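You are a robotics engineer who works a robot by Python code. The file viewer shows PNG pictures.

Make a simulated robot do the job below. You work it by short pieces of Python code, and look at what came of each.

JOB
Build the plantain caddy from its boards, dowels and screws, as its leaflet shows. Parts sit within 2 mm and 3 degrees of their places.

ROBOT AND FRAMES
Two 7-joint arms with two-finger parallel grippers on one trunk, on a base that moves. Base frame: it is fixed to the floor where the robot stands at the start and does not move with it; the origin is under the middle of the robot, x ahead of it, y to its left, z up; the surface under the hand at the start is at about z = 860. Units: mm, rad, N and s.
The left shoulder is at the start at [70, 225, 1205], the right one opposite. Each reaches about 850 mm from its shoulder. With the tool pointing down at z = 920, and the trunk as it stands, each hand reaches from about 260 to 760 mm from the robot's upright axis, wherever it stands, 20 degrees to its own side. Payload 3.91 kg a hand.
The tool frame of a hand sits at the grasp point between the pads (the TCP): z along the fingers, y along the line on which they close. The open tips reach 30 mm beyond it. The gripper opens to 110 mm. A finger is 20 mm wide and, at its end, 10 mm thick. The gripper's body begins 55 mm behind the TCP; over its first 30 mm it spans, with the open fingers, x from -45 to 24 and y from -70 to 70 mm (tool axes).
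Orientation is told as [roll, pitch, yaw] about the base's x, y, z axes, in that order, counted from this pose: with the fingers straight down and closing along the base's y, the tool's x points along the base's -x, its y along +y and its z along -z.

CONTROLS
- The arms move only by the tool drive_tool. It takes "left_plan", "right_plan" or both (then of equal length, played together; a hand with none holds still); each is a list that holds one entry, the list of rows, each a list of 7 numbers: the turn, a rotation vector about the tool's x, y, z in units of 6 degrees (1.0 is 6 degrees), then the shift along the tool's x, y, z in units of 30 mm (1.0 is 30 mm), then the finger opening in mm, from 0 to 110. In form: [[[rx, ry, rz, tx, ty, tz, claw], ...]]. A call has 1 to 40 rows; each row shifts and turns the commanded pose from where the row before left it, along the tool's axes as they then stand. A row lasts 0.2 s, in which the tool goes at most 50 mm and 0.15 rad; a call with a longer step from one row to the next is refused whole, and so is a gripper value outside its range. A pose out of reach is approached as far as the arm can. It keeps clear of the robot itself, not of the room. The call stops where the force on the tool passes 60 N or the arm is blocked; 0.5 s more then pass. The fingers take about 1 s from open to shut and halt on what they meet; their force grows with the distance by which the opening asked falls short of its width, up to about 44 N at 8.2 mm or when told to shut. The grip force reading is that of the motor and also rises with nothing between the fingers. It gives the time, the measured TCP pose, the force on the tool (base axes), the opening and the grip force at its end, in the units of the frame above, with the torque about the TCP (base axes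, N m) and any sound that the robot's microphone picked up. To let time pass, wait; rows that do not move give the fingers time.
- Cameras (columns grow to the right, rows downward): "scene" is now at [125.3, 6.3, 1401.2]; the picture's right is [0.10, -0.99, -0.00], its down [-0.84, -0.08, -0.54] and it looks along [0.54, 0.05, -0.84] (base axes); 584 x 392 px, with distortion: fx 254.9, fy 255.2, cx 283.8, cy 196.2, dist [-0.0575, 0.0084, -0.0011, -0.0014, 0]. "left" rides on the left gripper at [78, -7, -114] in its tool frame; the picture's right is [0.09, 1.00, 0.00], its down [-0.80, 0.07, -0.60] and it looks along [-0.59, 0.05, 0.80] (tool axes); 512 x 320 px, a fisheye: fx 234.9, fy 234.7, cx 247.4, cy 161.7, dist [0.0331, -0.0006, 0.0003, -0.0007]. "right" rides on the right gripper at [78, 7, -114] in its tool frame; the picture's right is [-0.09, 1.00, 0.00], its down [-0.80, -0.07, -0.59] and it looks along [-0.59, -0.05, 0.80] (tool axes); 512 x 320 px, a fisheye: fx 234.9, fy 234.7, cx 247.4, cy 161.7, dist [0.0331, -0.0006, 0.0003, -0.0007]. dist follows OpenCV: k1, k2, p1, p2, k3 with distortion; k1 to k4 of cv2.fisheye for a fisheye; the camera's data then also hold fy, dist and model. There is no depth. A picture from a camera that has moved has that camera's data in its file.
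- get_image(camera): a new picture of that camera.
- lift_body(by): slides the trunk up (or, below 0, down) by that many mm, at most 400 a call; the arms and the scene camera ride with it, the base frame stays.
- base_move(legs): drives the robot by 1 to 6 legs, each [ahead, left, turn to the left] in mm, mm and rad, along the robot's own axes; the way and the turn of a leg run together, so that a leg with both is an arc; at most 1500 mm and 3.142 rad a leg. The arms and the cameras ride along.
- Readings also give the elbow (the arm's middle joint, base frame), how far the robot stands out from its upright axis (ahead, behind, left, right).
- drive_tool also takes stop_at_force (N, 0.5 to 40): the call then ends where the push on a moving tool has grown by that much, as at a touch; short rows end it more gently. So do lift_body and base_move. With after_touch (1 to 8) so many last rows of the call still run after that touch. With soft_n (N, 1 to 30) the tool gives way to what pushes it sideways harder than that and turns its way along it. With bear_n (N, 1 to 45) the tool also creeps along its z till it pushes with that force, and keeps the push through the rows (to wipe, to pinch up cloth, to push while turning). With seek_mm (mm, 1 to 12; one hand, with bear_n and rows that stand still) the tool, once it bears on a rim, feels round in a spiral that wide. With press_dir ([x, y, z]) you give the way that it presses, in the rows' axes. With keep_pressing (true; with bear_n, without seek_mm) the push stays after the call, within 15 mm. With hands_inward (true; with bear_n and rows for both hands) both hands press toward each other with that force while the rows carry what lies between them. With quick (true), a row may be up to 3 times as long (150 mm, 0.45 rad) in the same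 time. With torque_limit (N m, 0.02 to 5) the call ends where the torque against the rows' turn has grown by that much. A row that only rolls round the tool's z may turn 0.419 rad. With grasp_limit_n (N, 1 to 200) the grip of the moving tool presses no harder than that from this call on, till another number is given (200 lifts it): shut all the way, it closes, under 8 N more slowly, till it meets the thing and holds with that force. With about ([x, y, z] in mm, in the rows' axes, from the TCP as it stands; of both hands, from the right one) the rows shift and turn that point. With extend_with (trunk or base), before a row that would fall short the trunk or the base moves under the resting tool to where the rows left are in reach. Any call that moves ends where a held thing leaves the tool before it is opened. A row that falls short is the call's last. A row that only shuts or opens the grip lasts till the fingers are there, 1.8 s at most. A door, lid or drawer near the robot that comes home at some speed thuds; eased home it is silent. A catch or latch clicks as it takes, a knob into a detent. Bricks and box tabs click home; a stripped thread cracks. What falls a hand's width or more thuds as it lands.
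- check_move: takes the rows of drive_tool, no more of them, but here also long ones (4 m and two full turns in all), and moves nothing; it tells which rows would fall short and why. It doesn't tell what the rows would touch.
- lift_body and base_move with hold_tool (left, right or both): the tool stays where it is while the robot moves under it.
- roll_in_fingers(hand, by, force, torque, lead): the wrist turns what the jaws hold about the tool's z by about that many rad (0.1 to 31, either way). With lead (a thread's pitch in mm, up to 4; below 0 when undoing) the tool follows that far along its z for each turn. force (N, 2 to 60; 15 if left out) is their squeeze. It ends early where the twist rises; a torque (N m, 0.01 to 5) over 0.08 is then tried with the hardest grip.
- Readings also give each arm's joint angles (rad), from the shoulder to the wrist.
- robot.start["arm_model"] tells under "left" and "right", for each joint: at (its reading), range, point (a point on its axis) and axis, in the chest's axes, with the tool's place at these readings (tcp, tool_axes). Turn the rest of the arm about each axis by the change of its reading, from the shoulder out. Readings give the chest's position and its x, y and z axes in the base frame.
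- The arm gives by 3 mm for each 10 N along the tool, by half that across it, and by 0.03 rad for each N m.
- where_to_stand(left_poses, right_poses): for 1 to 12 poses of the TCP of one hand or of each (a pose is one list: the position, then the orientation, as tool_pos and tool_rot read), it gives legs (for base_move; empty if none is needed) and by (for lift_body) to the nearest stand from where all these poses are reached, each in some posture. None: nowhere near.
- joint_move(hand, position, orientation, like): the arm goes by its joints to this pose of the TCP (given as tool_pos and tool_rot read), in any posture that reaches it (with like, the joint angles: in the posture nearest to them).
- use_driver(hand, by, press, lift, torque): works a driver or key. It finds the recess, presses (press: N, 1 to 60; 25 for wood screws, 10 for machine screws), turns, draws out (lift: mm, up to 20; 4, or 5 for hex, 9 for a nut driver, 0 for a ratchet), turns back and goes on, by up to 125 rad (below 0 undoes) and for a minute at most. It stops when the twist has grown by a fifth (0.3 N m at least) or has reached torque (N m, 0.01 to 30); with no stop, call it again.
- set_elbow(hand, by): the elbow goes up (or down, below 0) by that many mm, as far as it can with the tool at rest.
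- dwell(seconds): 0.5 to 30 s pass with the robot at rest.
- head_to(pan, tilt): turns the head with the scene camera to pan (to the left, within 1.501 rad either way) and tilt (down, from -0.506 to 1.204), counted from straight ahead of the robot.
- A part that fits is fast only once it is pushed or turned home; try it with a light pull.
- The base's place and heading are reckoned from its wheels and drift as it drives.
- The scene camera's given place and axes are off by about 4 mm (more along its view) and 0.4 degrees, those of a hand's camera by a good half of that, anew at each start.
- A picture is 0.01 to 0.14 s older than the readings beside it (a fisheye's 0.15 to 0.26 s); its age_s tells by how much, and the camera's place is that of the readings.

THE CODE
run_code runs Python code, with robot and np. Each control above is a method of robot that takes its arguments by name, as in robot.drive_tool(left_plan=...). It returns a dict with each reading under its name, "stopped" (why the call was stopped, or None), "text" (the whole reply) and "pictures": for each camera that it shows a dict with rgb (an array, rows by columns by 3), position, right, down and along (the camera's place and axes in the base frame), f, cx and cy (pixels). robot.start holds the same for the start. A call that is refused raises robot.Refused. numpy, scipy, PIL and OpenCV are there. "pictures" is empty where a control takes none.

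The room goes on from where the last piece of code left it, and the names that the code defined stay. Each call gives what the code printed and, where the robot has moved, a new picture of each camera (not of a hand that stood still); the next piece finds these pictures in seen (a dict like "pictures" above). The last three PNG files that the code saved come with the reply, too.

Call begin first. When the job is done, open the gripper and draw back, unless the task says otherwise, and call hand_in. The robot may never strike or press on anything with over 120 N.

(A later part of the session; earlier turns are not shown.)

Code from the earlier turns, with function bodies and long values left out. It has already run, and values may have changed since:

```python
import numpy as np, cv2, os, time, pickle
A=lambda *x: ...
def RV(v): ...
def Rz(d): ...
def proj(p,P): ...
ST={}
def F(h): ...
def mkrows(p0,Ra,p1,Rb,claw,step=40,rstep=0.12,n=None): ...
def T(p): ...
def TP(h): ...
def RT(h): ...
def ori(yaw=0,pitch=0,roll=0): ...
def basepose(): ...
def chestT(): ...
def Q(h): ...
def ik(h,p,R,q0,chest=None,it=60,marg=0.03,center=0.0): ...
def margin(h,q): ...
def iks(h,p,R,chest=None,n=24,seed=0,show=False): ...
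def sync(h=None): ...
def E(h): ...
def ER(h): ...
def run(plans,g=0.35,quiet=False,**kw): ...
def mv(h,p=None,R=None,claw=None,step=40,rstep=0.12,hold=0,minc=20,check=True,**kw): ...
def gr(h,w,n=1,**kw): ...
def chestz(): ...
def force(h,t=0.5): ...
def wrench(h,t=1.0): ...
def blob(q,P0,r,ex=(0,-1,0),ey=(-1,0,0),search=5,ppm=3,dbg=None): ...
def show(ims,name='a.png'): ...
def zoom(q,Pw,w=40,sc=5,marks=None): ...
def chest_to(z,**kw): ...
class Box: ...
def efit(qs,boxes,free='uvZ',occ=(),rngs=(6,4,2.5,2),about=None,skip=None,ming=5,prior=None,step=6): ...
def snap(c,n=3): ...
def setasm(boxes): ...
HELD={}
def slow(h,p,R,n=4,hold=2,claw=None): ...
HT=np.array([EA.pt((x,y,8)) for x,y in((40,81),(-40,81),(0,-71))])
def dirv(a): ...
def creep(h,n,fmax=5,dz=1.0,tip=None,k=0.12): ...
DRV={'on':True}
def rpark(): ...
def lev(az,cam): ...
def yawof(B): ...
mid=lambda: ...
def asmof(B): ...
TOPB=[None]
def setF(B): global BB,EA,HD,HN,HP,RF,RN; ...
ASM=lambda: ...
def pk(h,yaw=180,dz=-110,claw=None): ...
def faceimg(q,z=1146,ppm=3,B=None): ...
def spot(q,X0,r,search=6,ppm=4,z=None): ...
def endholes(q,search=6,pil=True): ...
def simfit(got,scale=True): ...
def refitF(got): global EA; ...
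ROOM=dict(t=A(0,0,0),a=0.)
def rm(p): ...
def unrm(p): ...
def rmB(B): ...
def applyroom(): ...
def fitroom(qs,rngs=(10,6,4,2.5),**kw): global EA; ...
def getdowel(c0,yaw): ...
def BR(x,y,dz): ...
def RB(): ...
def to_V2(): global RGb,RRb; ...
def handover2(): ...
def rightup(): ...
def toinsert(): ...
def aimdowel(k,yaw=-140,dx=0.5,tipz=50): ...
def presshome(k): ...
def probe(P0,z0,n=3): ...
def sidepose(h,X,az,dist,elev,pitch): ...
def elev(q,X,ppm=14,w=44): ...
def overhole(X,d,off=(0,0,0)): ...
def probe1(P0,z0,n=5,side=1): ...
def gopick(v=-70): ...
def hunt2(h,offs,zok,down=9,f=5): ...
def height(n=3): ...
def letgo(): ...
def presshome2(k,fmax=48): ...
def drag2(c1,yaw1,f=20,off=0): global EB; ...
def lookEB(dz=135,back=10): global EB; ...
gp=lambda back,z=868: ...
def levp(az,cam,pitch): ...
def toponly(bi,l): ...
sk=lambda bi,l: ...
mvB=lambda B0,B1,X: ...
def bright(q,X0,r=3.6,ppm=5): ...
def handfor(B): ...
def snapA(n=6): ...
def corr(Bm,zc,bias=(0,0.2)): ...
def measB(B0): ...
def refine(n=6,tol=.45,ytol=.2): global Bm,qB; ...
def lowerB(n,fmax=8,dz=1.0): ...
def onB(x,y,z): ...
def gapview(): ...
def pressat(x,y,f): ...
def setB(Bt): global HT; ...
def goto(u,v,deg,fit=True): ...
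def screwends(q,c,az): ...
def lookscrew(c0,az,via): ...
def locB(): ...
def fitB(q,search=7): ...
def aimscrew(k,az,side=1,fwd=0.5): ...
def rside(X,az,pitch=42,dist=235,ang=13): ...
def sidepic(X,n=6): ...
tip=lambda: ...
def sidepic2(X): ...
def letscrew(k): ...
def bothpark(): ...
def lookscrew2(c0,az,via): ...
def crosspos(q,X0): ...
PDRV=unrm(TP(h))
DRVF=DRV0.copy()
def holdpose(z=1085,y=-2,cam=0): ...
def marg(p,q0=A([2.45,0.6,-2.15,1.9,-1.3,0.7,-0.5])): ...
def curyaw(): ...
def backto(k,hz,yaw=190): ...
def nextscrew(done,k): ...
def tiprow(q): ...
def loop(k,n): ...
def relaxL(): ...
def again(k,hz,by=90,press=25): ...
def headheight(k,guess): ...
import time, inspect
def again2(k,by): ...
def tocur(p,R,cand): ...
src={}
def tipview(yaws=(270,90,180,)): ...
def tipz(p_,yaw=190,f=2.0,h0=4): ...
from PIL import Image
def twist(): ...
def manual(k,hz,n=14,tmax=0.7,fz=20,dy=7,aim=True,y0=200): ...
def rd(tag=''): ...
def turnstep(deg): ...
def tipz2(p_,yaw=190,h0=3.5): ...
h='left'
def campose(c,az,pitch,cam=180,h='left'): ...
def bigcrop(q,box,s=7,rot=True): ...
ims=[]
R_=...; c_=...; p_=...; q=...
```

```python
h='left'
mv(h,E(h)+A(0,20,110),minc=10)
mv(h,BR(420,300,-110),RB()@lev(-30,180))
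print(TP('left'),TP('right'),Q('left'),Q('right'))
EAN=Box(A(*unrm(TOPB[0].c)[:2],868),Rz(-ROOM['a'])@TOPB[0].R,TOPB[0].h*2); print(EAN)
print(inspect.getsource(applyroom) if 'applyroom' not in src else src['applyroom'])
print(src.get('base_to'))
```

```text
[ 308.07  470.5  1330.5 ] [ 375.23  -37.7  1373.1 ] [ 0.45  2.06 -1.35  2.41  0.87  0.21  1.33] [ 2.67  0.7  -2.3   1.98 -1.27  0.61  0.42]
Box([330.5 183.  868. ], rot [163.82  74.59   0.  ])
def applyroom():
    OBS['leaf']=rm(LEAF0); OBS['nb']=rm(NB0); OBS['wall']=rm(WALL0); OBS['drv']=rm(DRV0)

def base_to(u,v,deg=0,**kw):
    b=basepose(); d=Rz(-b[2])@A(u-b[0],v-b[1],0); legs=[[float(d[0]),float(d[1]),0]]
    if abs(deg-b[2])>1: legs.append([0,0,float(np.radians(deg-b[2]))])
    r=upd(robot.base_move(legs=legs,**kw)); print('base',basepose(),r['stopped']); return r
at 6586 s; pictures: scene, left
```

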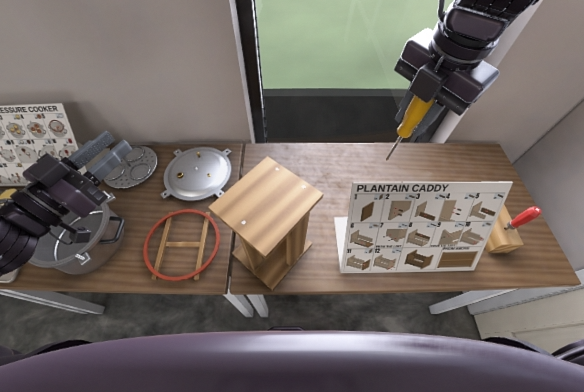

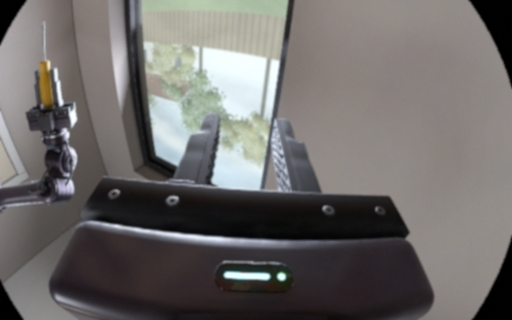

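```python
mv('left',E('left')+A(0,0,50))
qs=goto(-85,-100,0)
qs=goto(60,-345,-22); print(ROOM, basepose())
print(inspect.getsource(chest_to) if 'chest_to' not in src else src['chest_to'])
hole=rm((452,-552,930)); print(hole, rm(PDRV))
```

```text
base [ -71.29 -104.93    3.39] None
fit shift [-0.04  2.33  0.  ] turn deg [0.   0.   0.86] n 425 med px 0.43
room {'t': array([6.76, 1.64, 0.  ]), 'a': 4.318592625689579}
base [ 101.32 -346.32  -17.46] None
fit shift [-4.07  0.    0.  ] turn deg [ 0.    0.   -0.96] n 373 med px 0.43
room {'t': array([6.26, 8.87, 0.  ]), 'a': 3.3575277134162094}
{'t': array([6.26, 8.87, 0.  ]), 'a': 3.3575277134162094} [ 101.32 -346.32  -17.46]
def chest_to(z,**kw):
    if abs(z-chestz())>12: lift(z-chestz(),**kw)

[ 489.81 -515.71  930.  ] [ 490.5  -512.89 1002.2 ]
at 6593 s; pictures: scene, right, left
```

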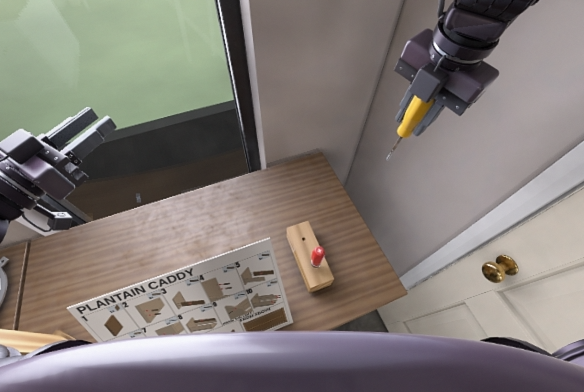

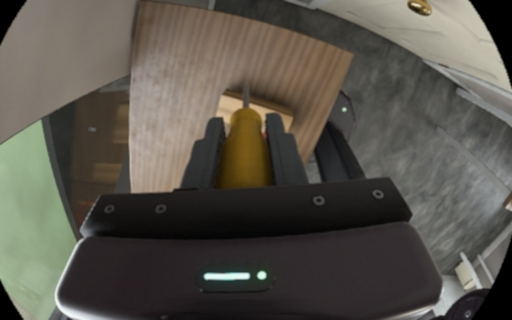

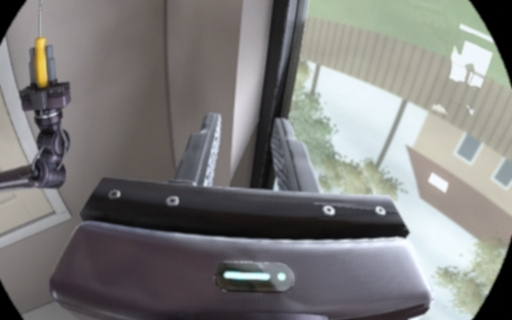

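```python
h='right'; ims=[]; QS={}
p_=BR(430,-20,0); p_[2]=1215; b=basepose()[2]
for yaw in (90,180,270):
    R_=Rz(b)@ori(yaw)
    mv(h,p_-R_@A(0,0,135),R_,hold=4)
    qs=snap('scene',8); QS[yaw]=(qs,TP(h).copy(),RT(h).copy())
    pts=[TP(h)+RT(h)@A(0,0,z) for z in (0,60,100,135)]
    ims.append(zoom(qs,pts[1],48,6,pts))
show(ims)
def shaftoff(qs,p,R,zs=(75,90,105,120)):
    out=[]
    for z in zs:
        u=proj(qs,p+R@A(0,0,z))[0]; dist=np.linalg.norm(p+R@A(0,0,z)-A(qs['position']))
        g=qs['rgb'].astype(np.float32); xs=np.arange(-8,8.01,.25)
        pr=np.mean([cv2.remap(g,(u[0]+xs)[None].astype('f4'),np.full((1,len(xs)),u[1]+dy,'f4'),cv2.INTER_CUBIC)[0] for dy in(-1,0,1)],0)
        bg=(pr[:8].mean(0)*(8-xs)[:,None]+pr[-8:].mean(0)*(8+xs)[:,None])/16; d=np.linalg.norm(pr-bg,axis=1); w=np.clip(d/d.max()-.3,0,.4)
        out.append(round(float((w*xs).sum()/w.sum()*dist/255),2))
    return out
for y in QS: print(y,shaftoff(*QS[y]))
```

```text
90 [-1.85, -2.66, -0.73, 0.07]
180 [2.82, 2.97, 1.95, 5.58]
270 [5.57, 5.27, 5.72, 5.7]
at 6603 s; pictures: scene, right, left, a.png
```

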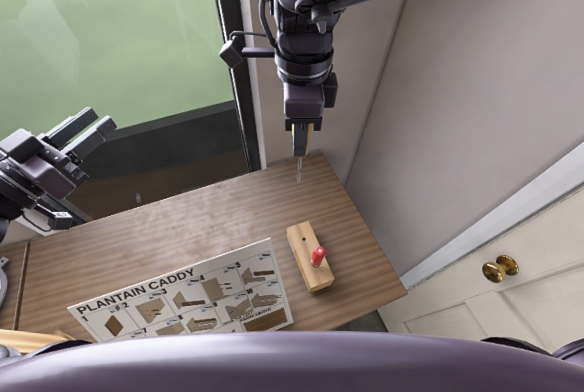

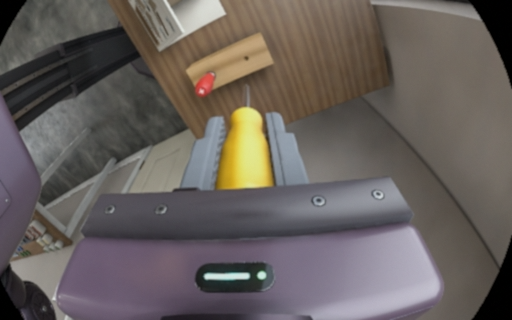

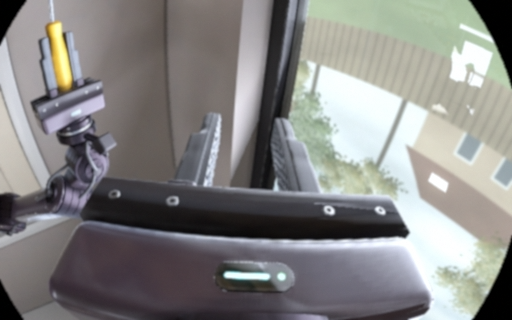

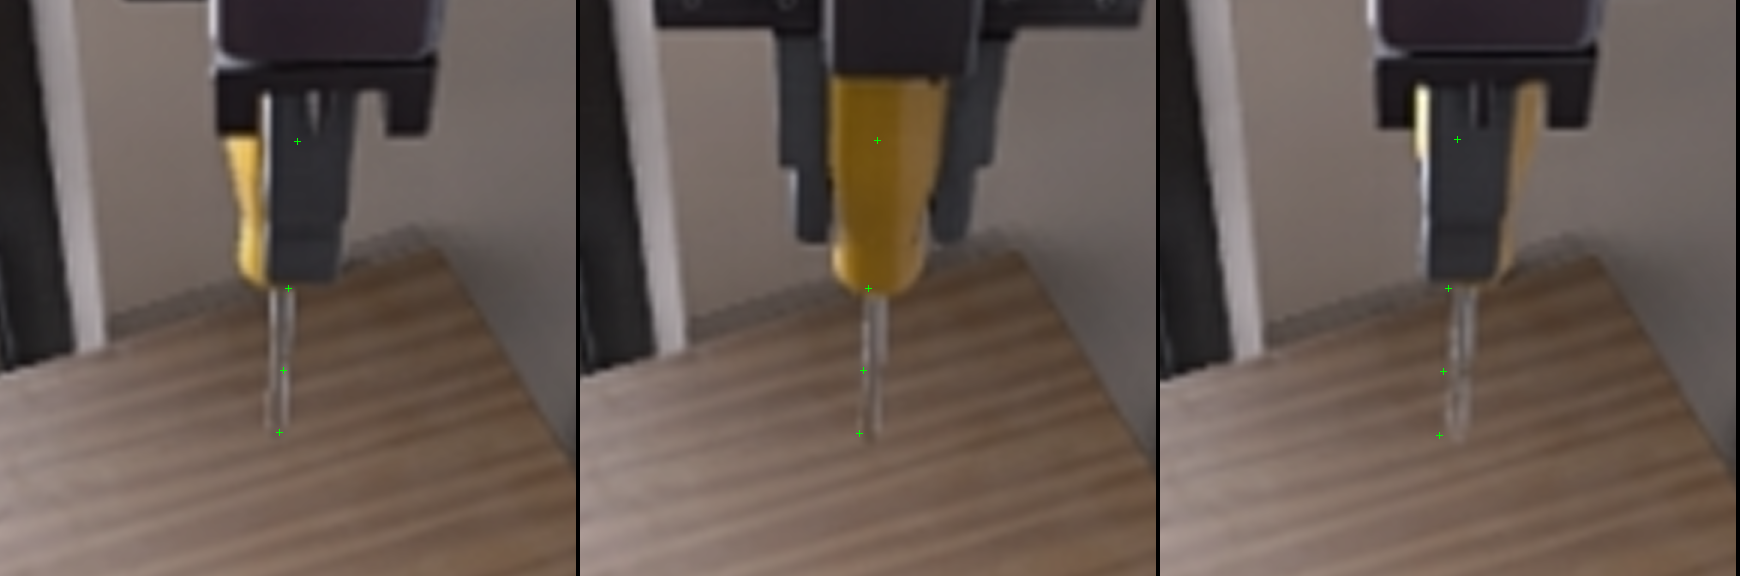

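```python
DTIP=A(-3.2,1.1,135.2)
R_=Rz(ROOM['a'])@ori(180)
mv(h,hole+A(0,0,200)-R_@DTIP,R_,minc=10)
chest_to(1380); sync()
mv(h,hole+A(0,0,40)-R_[:,0]*10-R_@DTIP,R_,hold=4,minc=5)
q=snap(h,6); dbg=[]; X,con,ro=blob(q,hole,4,search=9,dbg=dbg); print(X,con,ro,X-hole)
tp=q['tool'][0]+q['tool'][1]@DTIP
show([zoom(q,hole,40,8,[X,tp])]+dbg)
```

```text
[ 493.76 -523.07  930.  ] 0.6561944902475515 0.03134880426901639 [ 3.95 -7.36  0.  ]
at 6608 s; pictures: scene, right, left, a.png
```

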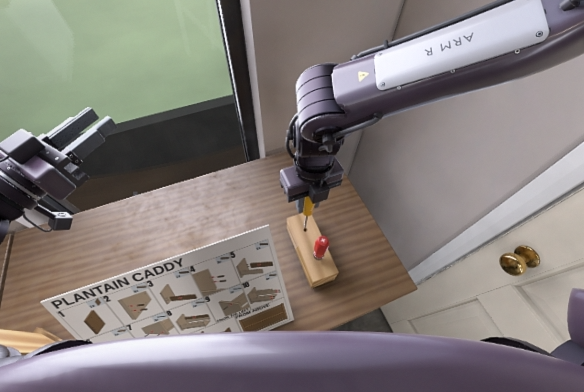

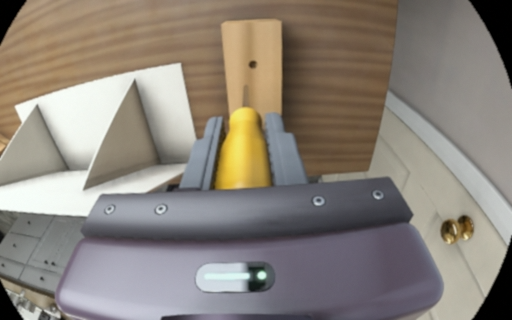

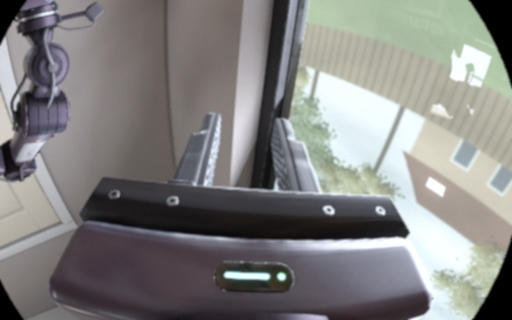

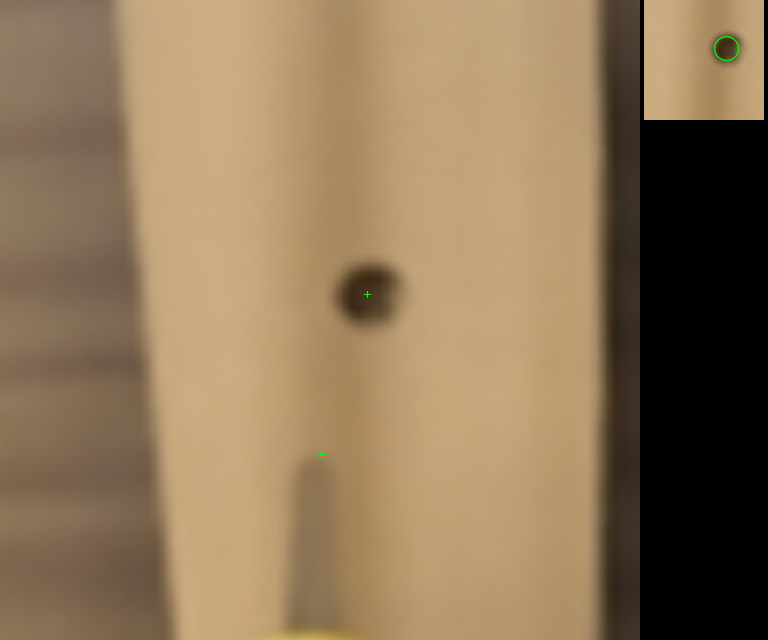

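```python
DTIP=A(-3.2,0.3,135.2); hole=X.copy()
slow(h,hole+A(0,0,12)-R_[:,0]*6-R_@DTIP,R_,n=6,hold=4)
q=snap(h,6); X,con,ro=blob(q,hole,4,search=4); print(X,con,ro,X-hole)
tp=q['tool'][0]+q['tool'][1]@DTIP; im1=zoom(q,hole,25,8,[X,tp])
d=X+A(0,0,4)-tp; slow(h,E(h)+d,R_,n=4,hold=3)
q=snap(h,6); tp=q['tool'][0]+q['tool'][1]@DTIP; im2=zoom(q,hole,25,8,[X,tp]); print(tp-X)
creep(h,16,fmax=3,dz=1.3,tip=DTIP)
show([im1,im2])
```

```text
[ 494.43 -523.52  930.  ] 0.6590671753884658 0.03580529543662895 [ 0.67 -0.45  0.  ]
[-0.66  0.03  4.11]
932.5 [ 0.5 -0.4  0. ]; 930.7 [ 0.3  0.5 -2. ]; 929.7 [ 0.   0.  -0.6]; 928.2 [ 0.2 -0.4 -0.9]; 927.6 [-0.4 -0.3 -0.9]; 926.8 [ 1.3 -0.5 -0.1]; 924.3 [-0.   1.1 -1. ]; 923.3 [-0.6 -0.7 -0.7]; 923.2 [-0.6 -1.4 -0.2]; 921.4 [-0.4 -0.6 -1.4]; 917.7 [ 0.2 -0.6 -0.5]; 919.0 [-0.   0.7 -0.1]; 917.6 [-0.1 -0.9 -1.3]; 915.4 [-0.   0.6 -1.3]; 914.6 [-0.6 -0.  -0.5]; 911.1 [ 0.  -0.3 -1. ];
at 6626 s; pictures: scene, right, a.png
```

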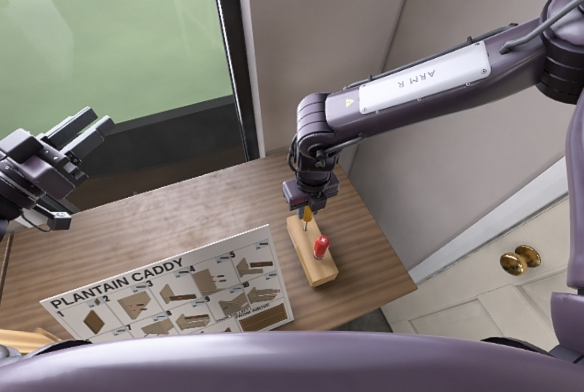

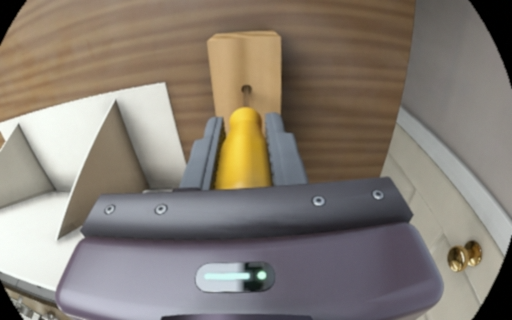

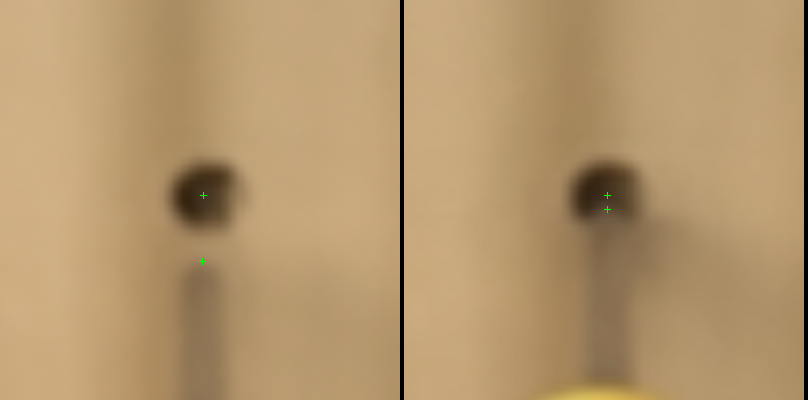

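```python
creep(h,13,fmax=2.5,dz=3.0,tip=DTIP)
if T(F(h))[2]<2.5: creep(h,14,fmax=2.0,dz=.9,tip=DTIP)
print(TP(h),force(h,.5))
```

```text
910.0 [-0.8  0.4 -0.6]; 905.7 [ 0.3  0.7 -0.6]; 902.9 [ 0.2 -1.  -0.6]; 900.3 [-0.4  0.9 -1.1]; 896.3 [-0.4  0.5  0.1]; 894.6 [ 0.1  0.8 -0.8]; 892.2 [-0.5 -0.2 -1. ]; 888.4 [-0.  -0.5 -1.5]; 886.3 [-0.1  0.1 -1.1]; 883.1 [-0.4 -0.2  0.1]; 878.9 [-0.1 -0.9 -1.1]; 878.5 [-0.5 -0.5  0. ]; 874.1 [-0.  -0.9 -0.8]; 
873.5 [ 0.7 -0.2 -0.2]; 871.1 [-0.4 -0.7 -0.9]; 871.2 [-0.9 -0.4 -1.3]; 869.8 [-0.   0.3 -0.6]; 869.3 [ 0.4 -0.  -1.8]; 869.3 [-1.   0.1 -1.5]; 866.2 [-0.4 -0.1 -0.4]; 866.7 [-0.3  0.4 -1.5]; 866.3 [-0.1  0.1  0.2]; 866.3 [ 0.1 -0.2  1.8]; 866.3 [-0.2 -1.6  5. ]; 
[ 497.76 -523.16 1001.5 ] [0.32 0.02 3.4 ]
at 6648 s; pictures: scene, right
```

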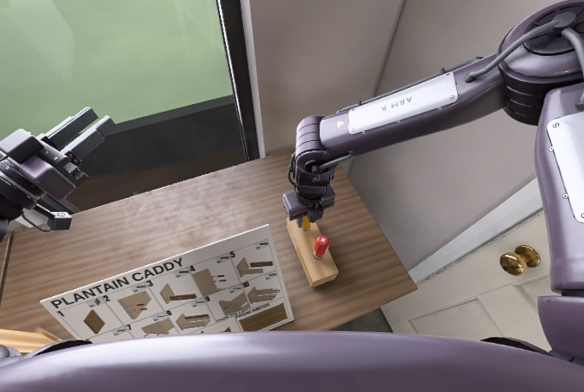

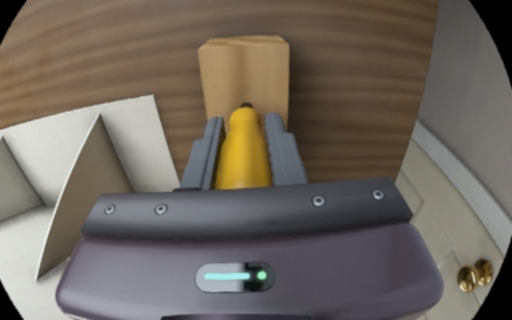

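```python
slow(h,E(h)+A(0,0,.8),ER(h),n=1,hold=1)
gr(h,55,n=6); print(force(h,.5),ST['right_gripper_width'])
r=run({h:mkrows(E(h),ER(h),E(h)+A(0,0,110),ER(h),55,n=14)},stop_at_force=4); print(r['stopped'])
if not r['stopped']: slow(h,E(h)+A(0,0,60),ER(h),n=3,hold=1)
DRV['on']=False; HELD['right']=None; DRV0=DRVF; applyroom()
qs=snap('scene',3); show([zoom(qs,hole+A(-40,0,30),60,6,[])])
```

```text
[-0.04  0.22  0.1 ] 54.6
None
at 6658 s; pictures: scene, right, a.png
```

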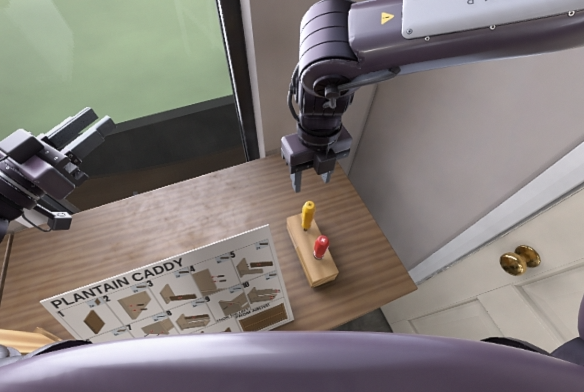

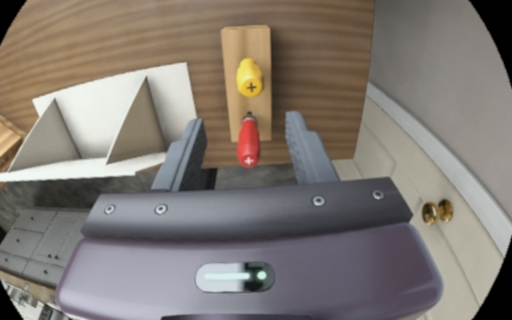

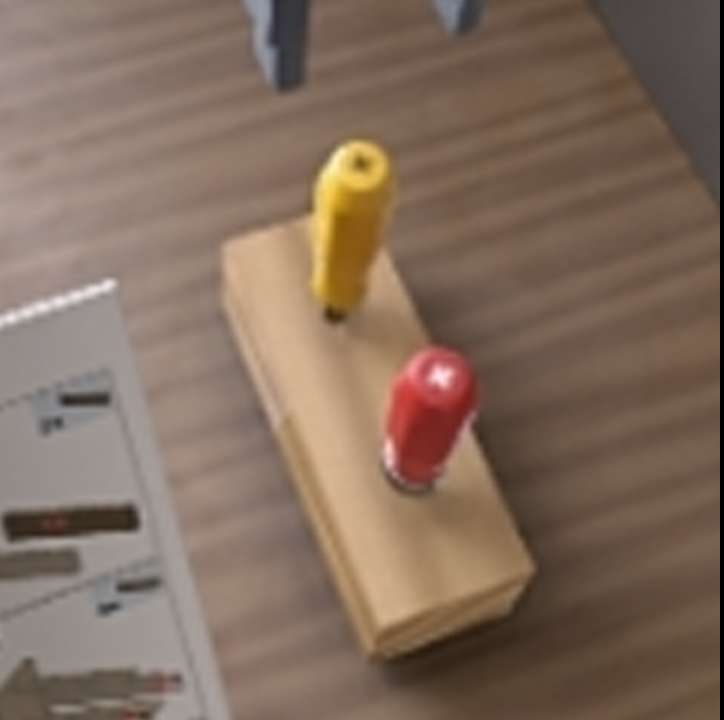

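```python
mv(h,E(h)+A(0,0,120)); rpark()
qs=goto(-90,-200,0)
import os
print([f for f in os.listdir('/workdir/runs/start0') if f.endswith(('.png','.pkl','.npy'))])
print(basepose(), TP('left'), TP('right'))
qs=snap('scene',8)
Image.fromarray(bigcrop(qs,(190,170,420,310),6,False)).save('a.png')
```

```text
base [ -80.25 -190.52    4.25] None
fit shift [ 3.83 -0.04  0.  ] turn deg [0.   0.   1.17] n 428 med px 0.42
room {'t': array([5.78, 0.07, 0.  ]), 'a': 4.522696697473412}
['cal.pkl', 'a.png', 'c.png', 'b.png']
[ -80.25 -190.52    4.25] [ 320.18  133.17 1315.6 ] [ 390.95 -377.76 1305.7 ]
at 6665 s; pictures: scene, right, left, a.png
```

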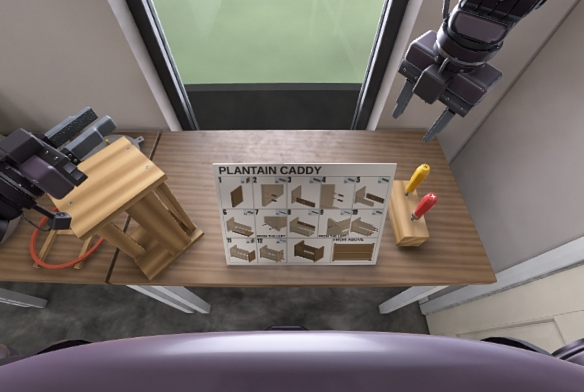

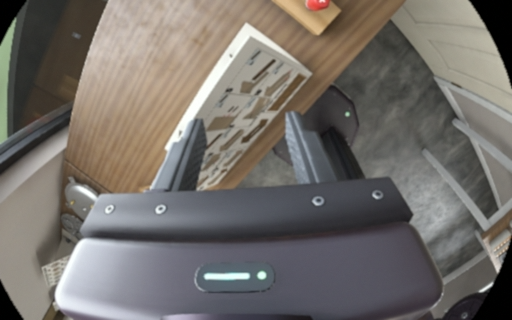

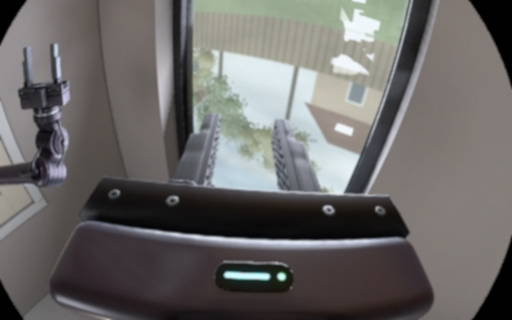

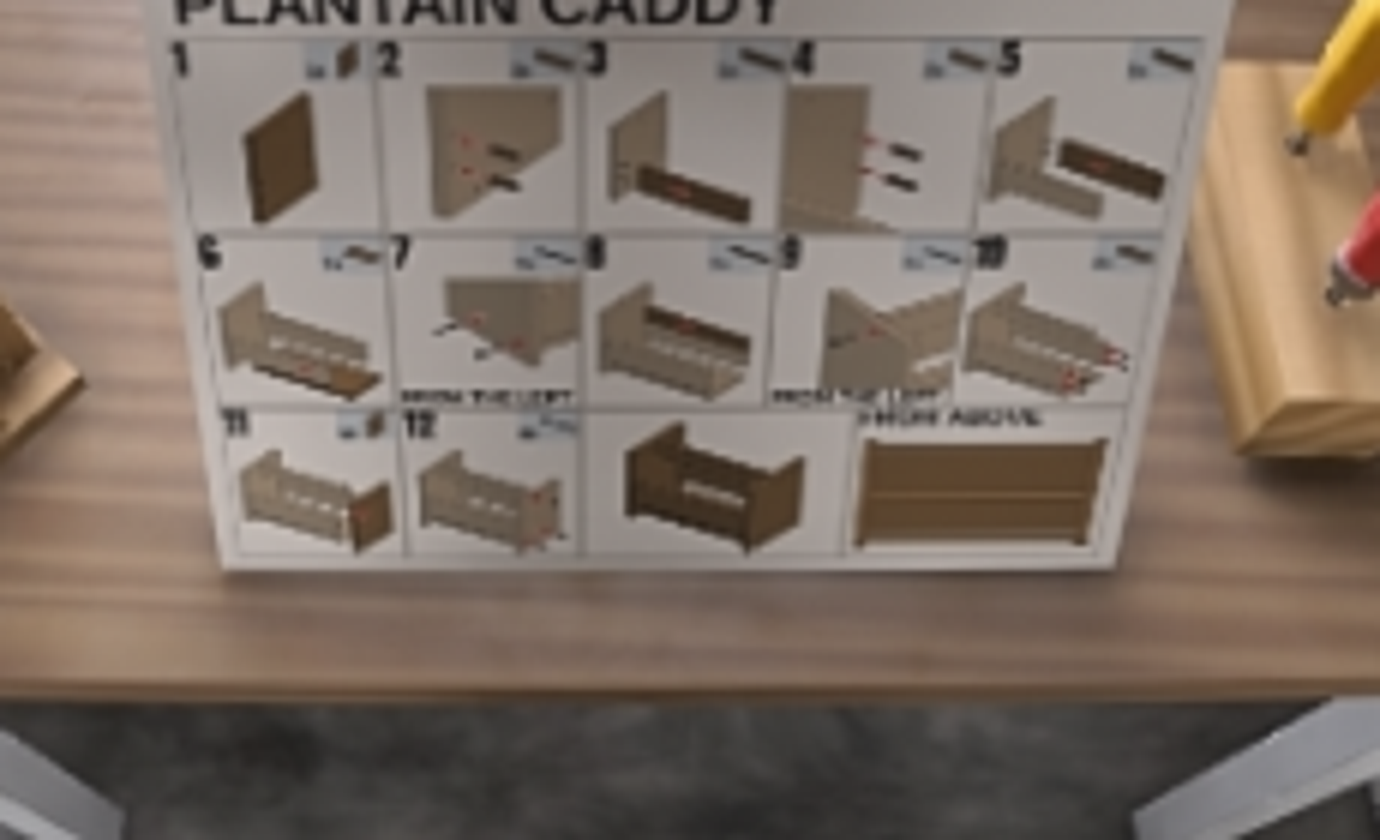

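```python
az=lambda v: float(np.degrees(np.arctan2(v[1],v[0])))
print('EAN',EAN.c,az(EAN.R[:,0]),az(EAN.R[:,1]))
def tippose(c,al,th,side=1,hz=222,y=2,cam=180):
    """c: standing centre (xy), al: azimuth of +y, th: tilt deg"""
    ey=dirv(al); ex=dirv(al+90); piv=A(c[0],c[1],860)+ey*95; Rt=RV(ex*np.radians(th))
    return piv+Rt@(ex*73*side+ey*(y-95)+A(0,0,hz)), Rt@lev(al,cam)
c0=EAN.c[:2]; a0=az(EAN.R[:,1]); c1=A(325,168); a1=-14
def pathN(side):
    p,R_=tippose(c0,a0,0,side); out=[(p-R_[:,2]*110,R_)]
    for t in (0,.33,.66,1): out.append(tippose(c0+(c1-c0)*t,a0+(a1-a0)*t,0,side))
    for th in range(15,91,15): out.append(tippose(c1,a1,th,side))
    p,R_=out[-1]; out.append((p+A(0,0,130),R_)); return out
print([x[0].round() for x in pathN(1)])
cT,RcT=chestT(); b=basepose()
def chestfor(u,v,deg,z):
    Rr=Rz(deg-b[2]); c=Rr@(cT-A(b[0],b[1],0))+A(u,v,0); c[2]=z; return c,Rr@RcT
def trk(h,poses,ch,n=6):
    best=None
    for m,q,el in iks(h,poses[0][0],poses[0][1],ch,n=n)[:2]:
        ms=[]; qq=q.copy(); ok=True
        for p,R_ in poses:
            qq,e=ik(h,A(p),R_,qq,ch,it=25,center=0.4)
            if e>2: ok=False; break
            ms.append(round(float(margin(h,qq)),2))
        sc=(ok,min(ms) if ms else 0,len(ms),q.round(1).tolist(),qq.round(1).tolist())
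        if best is None or sc[:3]>best[:3]: best=sc
    return best
t0=time.time()
for h_,side,cands in (('left',1,[(-80,150,0),(-80,250,-15),(-80,330,-25),(-30,30,0),(-80,100,-15)]),('right',-1,[(-80,350,-20),(-80,420,-25),(-80,300,0)])):
    for cd in cands:
        for z in (1200,1320):
            print(h_,cd,z,trk(h_,pathN(side),chestfor(*cd,z)))
print(time.time()-t0)
```

```text
EAN [330.45 183.02 868.  ] 48.96039052562707 -41.039609474372945
[array([ 297.,  309., 1082.]), array([ 380.,  237., 1082.]), array([ 369.,  239., 1082.]), array([ 357.,  239., 1082.]), array([ 345.,  238., 1082.]), array([ 403.,  224., 1099.]), array([ 464.,  208., 1099.]), array([ 523.,  194., 1083.]), array([ 576.,  181., 1052.]), array([ 620.,  170., 1007.]), array([650., 162., 953.]), array([ 650.,  162., 1083.])]
left (-80, 150, 0) 1200 None
left (-80, 150, 0) 1320 (False, 0.18, 10, [0.2, 1.5, -1.3, 2.3, 0.8, 0.2, 0.8], [1.0, -0.3, -0.2, 0.5, 0.0, -1.5, 0.1])
left (-80, 250, -15) 1200 None
left (-80, 250, -15) 1320 (False, 0.07, 10, [-0.2, 1.3, -1.2, 2.4, 1.0, 0.1, 0.5], [1.3, -0.2, -0.1, 0.1, -0.0, -1.3, 0.2])
left (-80, 330, -25) 1200 None
left (-80, 330, -25) 1320 (False, 0.03, 10, [-0.4, 1.1, -1.1, 2.4, 1.1, 0.0, 0.2], [1.1, -0.1, -0.0, 0.5, 0.0, -1.5, 0.3])
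left (-30, 30, 0) 1200 (False, 0.03, 2, [-0.1, 2.3, -1.4, 2.5, 1.3, 0.5, 1.3], [-0.7, 2.3, -0.6, 2.5, 1.4, -0.0, 1.2])
left (-30, 30, 0) 1320 (True, 0.03, 12, [-0.8, 0.2, 0.8, 2.2, -1.1, 0.6, 0.4], [1.1, -0.1, 0.2, 0.6, -0.9, -1.9, 0.7])
left (-80, 100, -15) 1200 None
left (-80, 100, -15) 1320 (False, 0.03, 10, [-0.8, -0.1, 0.9, 2.3, -1.1, 0.5, 0.3], [1.5, 0.0, -2.5, 0.3, -1.0, 0.9, 2.2])
right (-80, 350, -20) 1200 None
right (-80, 350, -20) 1320 None
right (-80, 420, -25) 1200 None
right (-80, 420, -25) 1320 None
right (-80, 300, 0) 1200 None
right (-80, 300, 0) 1320 None
6.908499240875244
at 6665 s; pictures: none, as the robot has not moved
```

```python
def tippose(c,al,th,side=1,hz=222,y=2,cam=180,pit=0):
    ey=dirv(al); ex=dirv(al+90); piv=A(c[0],c[1],860)+ey*95; Rt=RV(ex*np.radians(th))
    return piv+Rt@(ex*73*side+ey*(y-95)+A(0,0,hz)), Rt@levp(al,cam,pit)
def pathN(c1,a1,side=1,hz=222,pit=0):
    kw=dict(side=side,hz=hz,pit=pit)
    p,R_=tippose(c0,a0,0,**kw); out=[(p-R_[:,2]*60,R_)]
    for t in (0,.5,1): out.append(tippose(c0+(c1-c0)*t,a0+(a1-a0)*t,0,**kw))
    for th in range(18,91,18): out.append(tippose(c1,a1,th,**kw))
    p,R_=out[-1]; out.append((p-R_[:,2]*100,R_)); return out
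def trkL(poses,ch,h='left',q0=(0.2,1.5,-1.3,2.3,.8,.2,.8)):
    qq,e=ik(h,poses[0][0],poses[0][1],A(q0),ch,it=50,center=.5); ms=[]; qs_=[]
    for p,R_ in poses:
        qq,e=ik(h,A(p),R_,qq,ch,it=25,center=0.4)
        if e>2: return -1+len(ms)/20,ms,qs_
        ms.append(round(float(margin(h,qq)),2)); qs_.append(qq)
    return min(ms),ms,qs_
res=[]; t0=time.time()
for (c1,a1) in ((A(335,185),-30),(A(318,165),-20)):
  for pit,hz in ((0,200),(-15,200)):
    ps=pathN(c1,a1,1,hz,pit)
    for u,v in ((-70,200),(-60,100),(-30,50),(0,0),(30,-50)):
        for dg in (-10,10,30):
            for z in (1280,1380):
                s=trkL(ps,chestfor(u,v,dg,z)); res.append((s[0],a1,pit,u,v,dg,z,s[1]))
res.sort(key=lambda r:-r[0])
for r_ in res[:14]: print(r_)
print(time.time()-t0)
```

```text
(0.34, -20, -15, -60, 100, -10, 1380, [0.48, 0.62, 0.52, 0.47, 0.36, 0.37, 0.59, 0.6, 0.53, 0.34])
(0.31, -20, -15, -70, 200, -10, 1380, [0.61, 0.67, 0.62, 0.55, 0.46, 0.51, 0.68, 0.48, 0.31, 0.31])
(0.29, -30, -15, 30, -50, 10, 1380, [0.55, 0.71, 0.64, 0.57, 0.47, 0.43, 0.61, 0.5, 0.32, 0.29])
(0.29, -20, -15, 30, -50, 10, 1380, [0.55, 0.71, 0.57, 0.46, 0.37, 0.33, 0.52, 0.5, 0.3, 0.29])
(0.27, -30, -15, -30, 50, -10, 1380, [0.36, 0.48, 0.43, 0.41, 0.39, 0.35, 0.54, 0.51, 0.31, 0.27])
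(0.26, -30, -15, 0, 0, -10, 1380, [0.26, 0.34, 0.3, 0.29, 0.39, 0.3, 0.44, 0.53, 0.29, 0.28])
(0.25, -30, 0, -60, 100, -10, 1380, [0.43, 0.48, 0.46, 0.44, 0.29, 0.41, 0.47, 0.25, 0.29, 0.3])
(0.25, -20, -15, 0, 0, 10, 1380, [0.63, 0.74, 0.65, 0.54, 0.38, 0.39, 0.62, 0.52, 0.39, 0.25])
(0.24, -20, -15, -30, 50, -10, 1380, [0.36, 0.48, 0.4, 0.37, 0.31, 0.28, 0.46, 0.5, 0.29, 0.24])
(0.24, -20, -15, -30, 50, 10, 1380, [0.72, 0.75, 0.67, 0.61, 0.44, 0.48, 0.74, 0.6, 0.24, 0.25])
(0.23, -20, -15, 0, 0, -10, 1380, [0.26, 0.34, 0.28, 0.27, 0.29, 0.23, 0.36, 0.54, 0.27, 0.26])
(0.22, -30, -15, 0, 0, 10, 1280, [0.47, 0.43, 0.39, 0.36, 0.22, 0.3, 0.59, 0.37, 0.28, 0.3])
(0.21, -30, 0, 30, -50, 10, 1380, [0.58, 0.59, 0.56, 0.53, 0.34, 0.39, 0.5, 0.32, 0.21, 0.21])
(0.21, -30, -15, 0, 0, 10, 1380, [0.63, 0.74, 0.71, 0.66, 0.48, 0.48, 0.71, 0.53, 0.38, 0.21])
31.722075939178467
at 6665 s; pictures: none, as the robot has not moved
```

```python
mv('left',E('left')+A(0,0,20))
qs=goto(-72,130,-10); print(chestz())
qs=locB(); Bt=TOPB[0]; print(Bt.c,az(Bt.R[:,1]), unrm(Bt.c), az(Bt.R[:,1])-ROOM['a'])
show([zoom(qs,Bt.c-A(0,0,120),110,4,[Bt.pt((sx*85,sy*95,z)) for sx in(-1,1) for sy in(-1,1) for z in(-8,294)])])
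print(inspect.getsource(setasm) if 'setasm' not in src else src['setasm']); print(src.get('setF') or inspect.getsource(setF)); print(src.get('sim'))
```

```text
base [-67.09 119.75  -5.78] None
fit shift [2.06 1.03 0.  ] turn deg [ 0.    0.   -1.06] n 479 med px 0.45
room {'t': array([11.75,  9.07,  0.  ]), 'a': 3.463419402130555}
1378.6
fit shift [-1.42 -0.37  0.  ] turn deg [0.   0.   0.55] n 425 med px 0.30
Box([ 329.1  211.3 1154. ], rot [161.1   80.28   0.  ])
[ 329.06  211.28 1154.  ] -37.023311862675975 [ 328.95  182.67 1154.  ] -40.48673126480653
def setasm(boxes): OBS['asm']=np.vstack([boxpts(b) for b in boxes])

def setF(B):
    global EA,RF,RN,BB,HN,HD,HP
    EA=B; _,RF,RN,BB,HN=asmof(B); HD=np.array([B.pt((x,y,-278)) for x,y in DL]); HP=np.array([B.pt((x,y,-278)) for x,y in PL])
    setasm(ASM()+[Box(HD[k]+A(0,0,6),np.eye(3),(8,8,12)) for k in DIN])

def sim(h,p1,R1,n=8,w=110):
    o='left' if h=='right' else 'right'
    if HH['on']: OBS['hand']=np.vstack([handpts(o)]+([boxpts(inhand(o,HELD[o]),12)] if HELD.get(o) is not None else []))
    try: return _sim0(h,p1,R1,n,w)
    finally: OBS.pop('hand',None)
at 6669 s; pictures: scene, right, left, a.png
```

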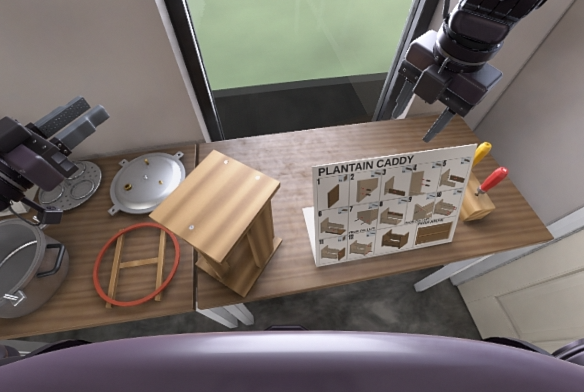

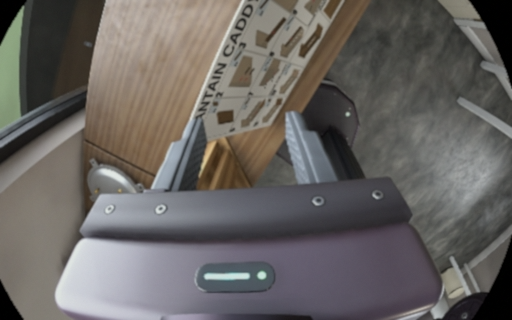

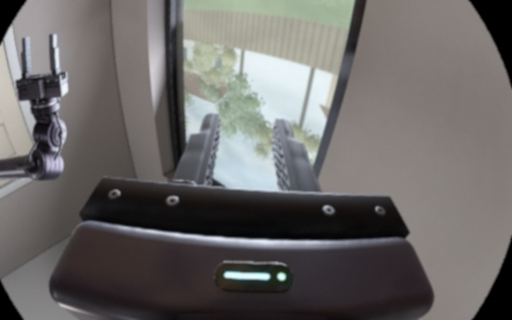

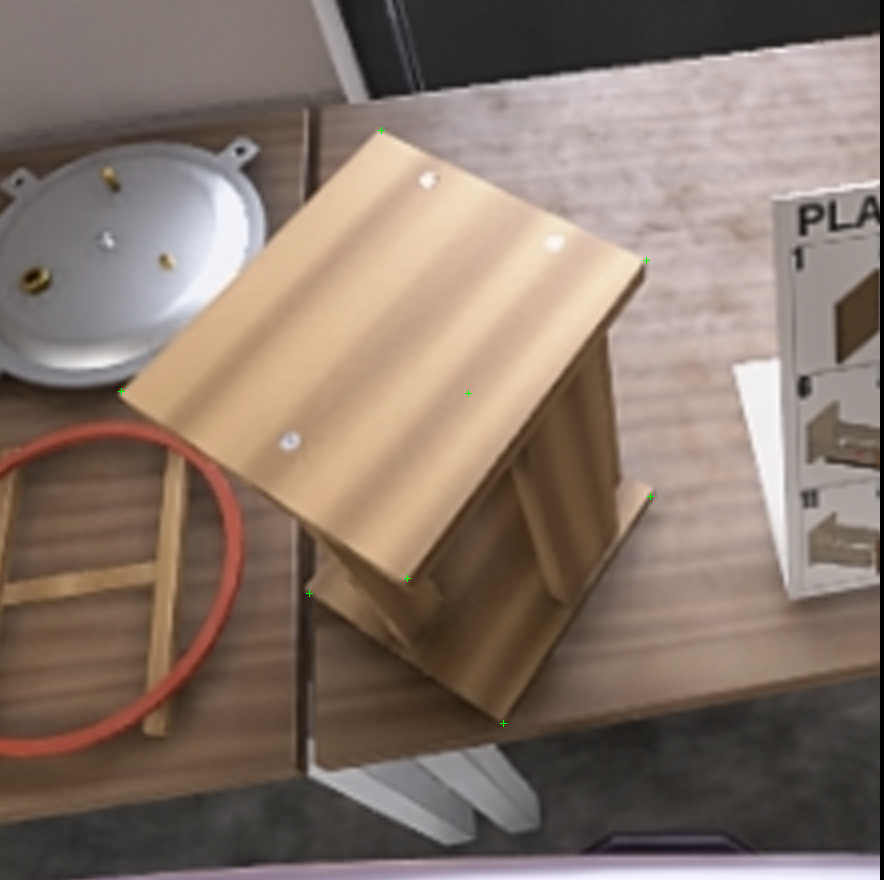

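```python
h='left'
c0=Bt.c[:2].copy(); a0=az(Bt.R[:,1]); HZ=200; PIT=-15
pg,Rg=tippose(c0,a0,0,hz=HZ,pit=PIT); ex=dirv(a0+90); ey=dirv(a0); print(pg,Rg[:,2])
pre=pg-ey*75+ex*75
mv(h,A(pre[0],pre[1],1290),lev(a0,180),claw=40)
mv(h,pre+A(0,0,80),lev(a0,180))
mv(h,pre,Rg); print(Q(h))
mv(h,pg-ey*75+ex*5,Rg,step=15,hold=3,minc=6)
q=snap(h,4)
pts=[Bt.pt((x,-9,z)) for x in(65,81) for z in (60,94,130)]+[Bt.pt((8,-89,z)) for z in (94,130,160)]
show([zoom(q,pg,110,4,pts)])
```

```text
[ 374.61  268.35 1060.  ] [ 0.77 -0.58  0.26]
[ 0.21  1.24 -1.52  1.69  1.36  0.5   1.21]
at 6675 s; pictures: scene, left, a.png
```

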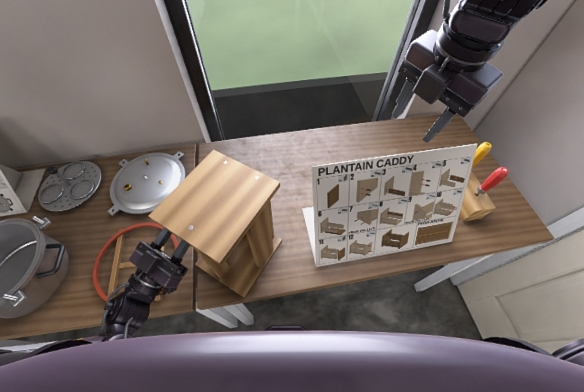

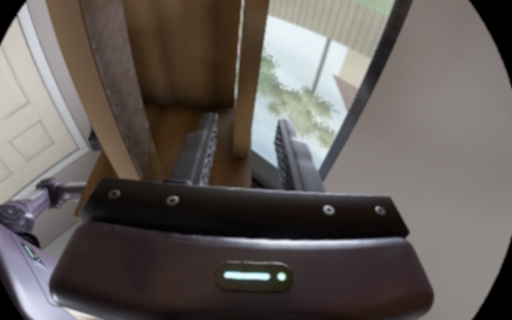

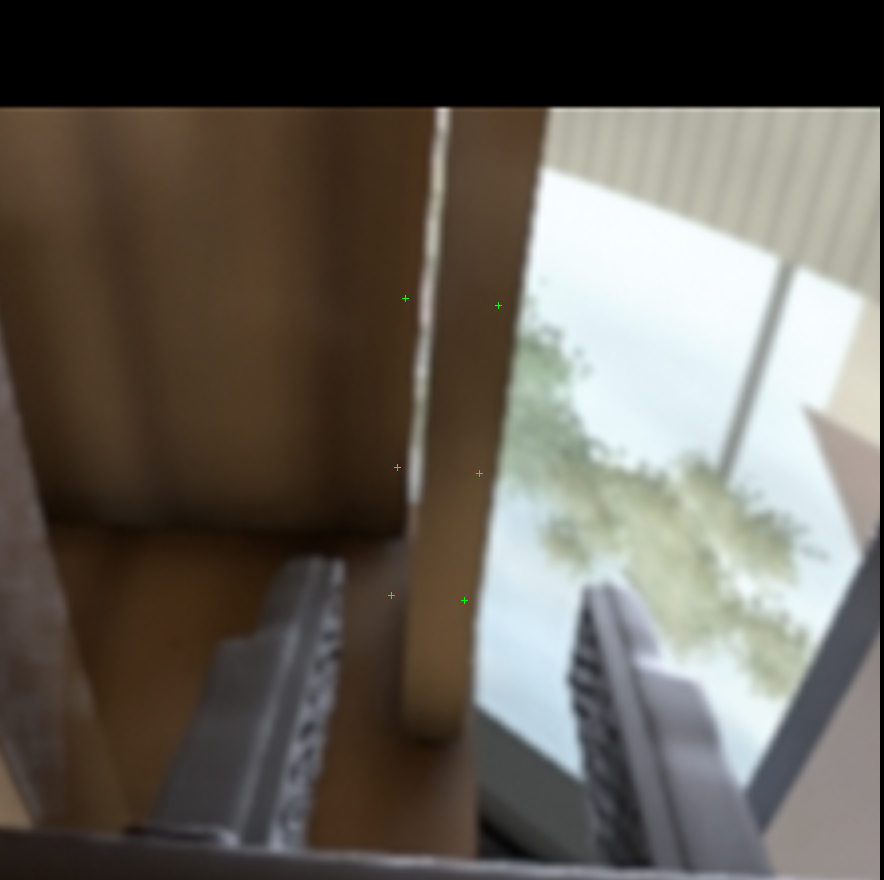

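```python
Bs=efit([q],ASM(),'uvZ',rngs=(8,5,3,2)); print(Bs[-1],az(Bs[-1].R[:,1]),(Bs[-1].c-Bt.c)@ex,(Bs[-1].c-Bt.c)@ey)
B2=Bs[-1]; pts=[B2.pt((x,-9,z)) for x in(65,81) for z in (8,60,94,130)]+[B2.pt((x,-89,z)) for z in (94,130,160) for x in (-8,8)]+[B2.pt((x,73,8)) for x in (-62,62)]
show([zoom(q,pg,150,3,pts)])
```

```text
fit shift [4.33 1.16 0.  ] turn deg [ 0.    0.   -0.52] n 152 med px 0.46
Box([ 333.4  212.5 1154. ], rot [161.47  79.55   0.  ]) -37.546723625808305 3.615818170613039 2.761463906402777
at 6675 s; pictures: a.png
```

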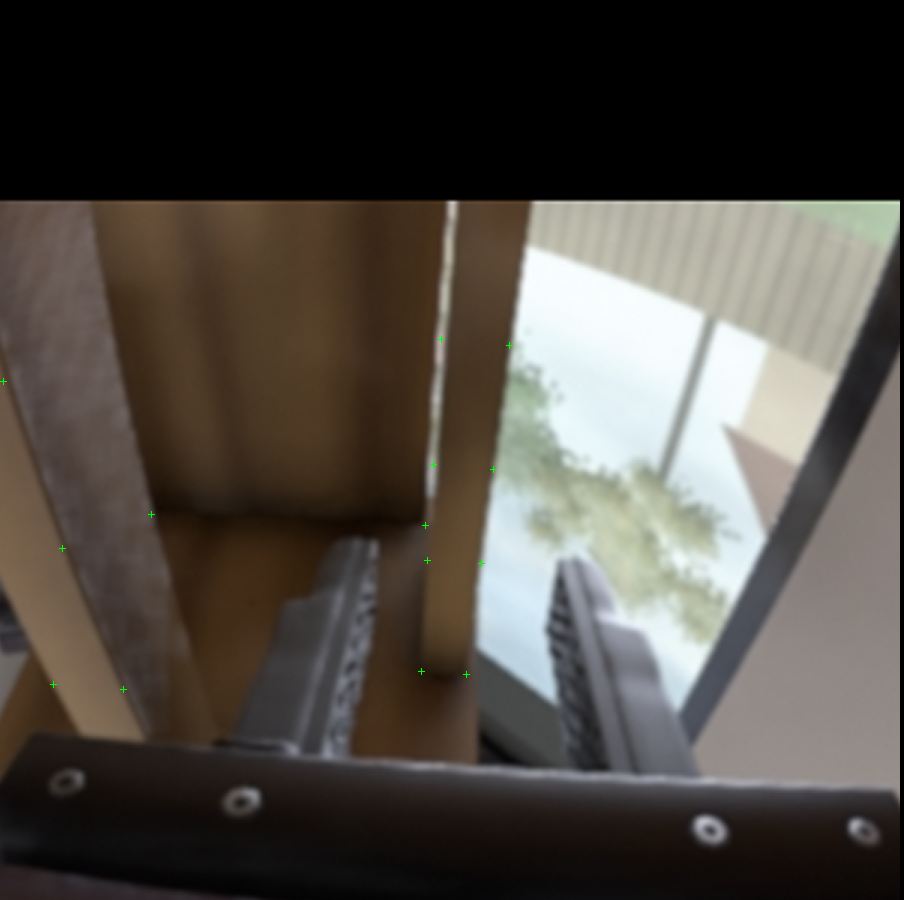

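```python
setB(B2); Bt=B2; c0=Bt.c[:2].copy(); a0=az(Bt.R[:,1]); YG=9; ex=dirv(a0+90); ey=dirv(a0)
pg,Rg=tippose(c0,a0,0,hz=HZ,pit=PIT,y=YG)
slow(h,pg-ey*75+ex*3,Rg,n=3,hold=1)
r=run({h:mkrows(E(h),ER(h),pg+ex*3,Rg,40,n=15)},stop_at_force=4); print(r['stopped'])
if not r['stopped']:
    slow(h,pg,Rg,n=2,hold=2)
    gr(h,19,n=6); f,m=wrench(h,.5); print(f.round(1),m.round(2),ST['left_gripper_width'])
    gr(h,15,n=6); f,m=wrench(h,.5); print(f.round(1),m.round(2),ST['left_gripper_width'],ST['left_grasp_force'])
print(Q(h),TP(h),pg)
```

```text
None
[ 0.4 -0.1  0.2] [-0.   -0.01  0.01] 18.9
[-0.3 -1.3  0.4] [ 0.03 -0.02  0.1 ] 16.1 5.3
[ 0.19  1.05 -1.37  1.79  1.08  0.41  0.91] [ 385.78  265.19 1059.1 ] [ 385.07  264.89 1060.  ]
at 6685 s; pictures: scene, left
```

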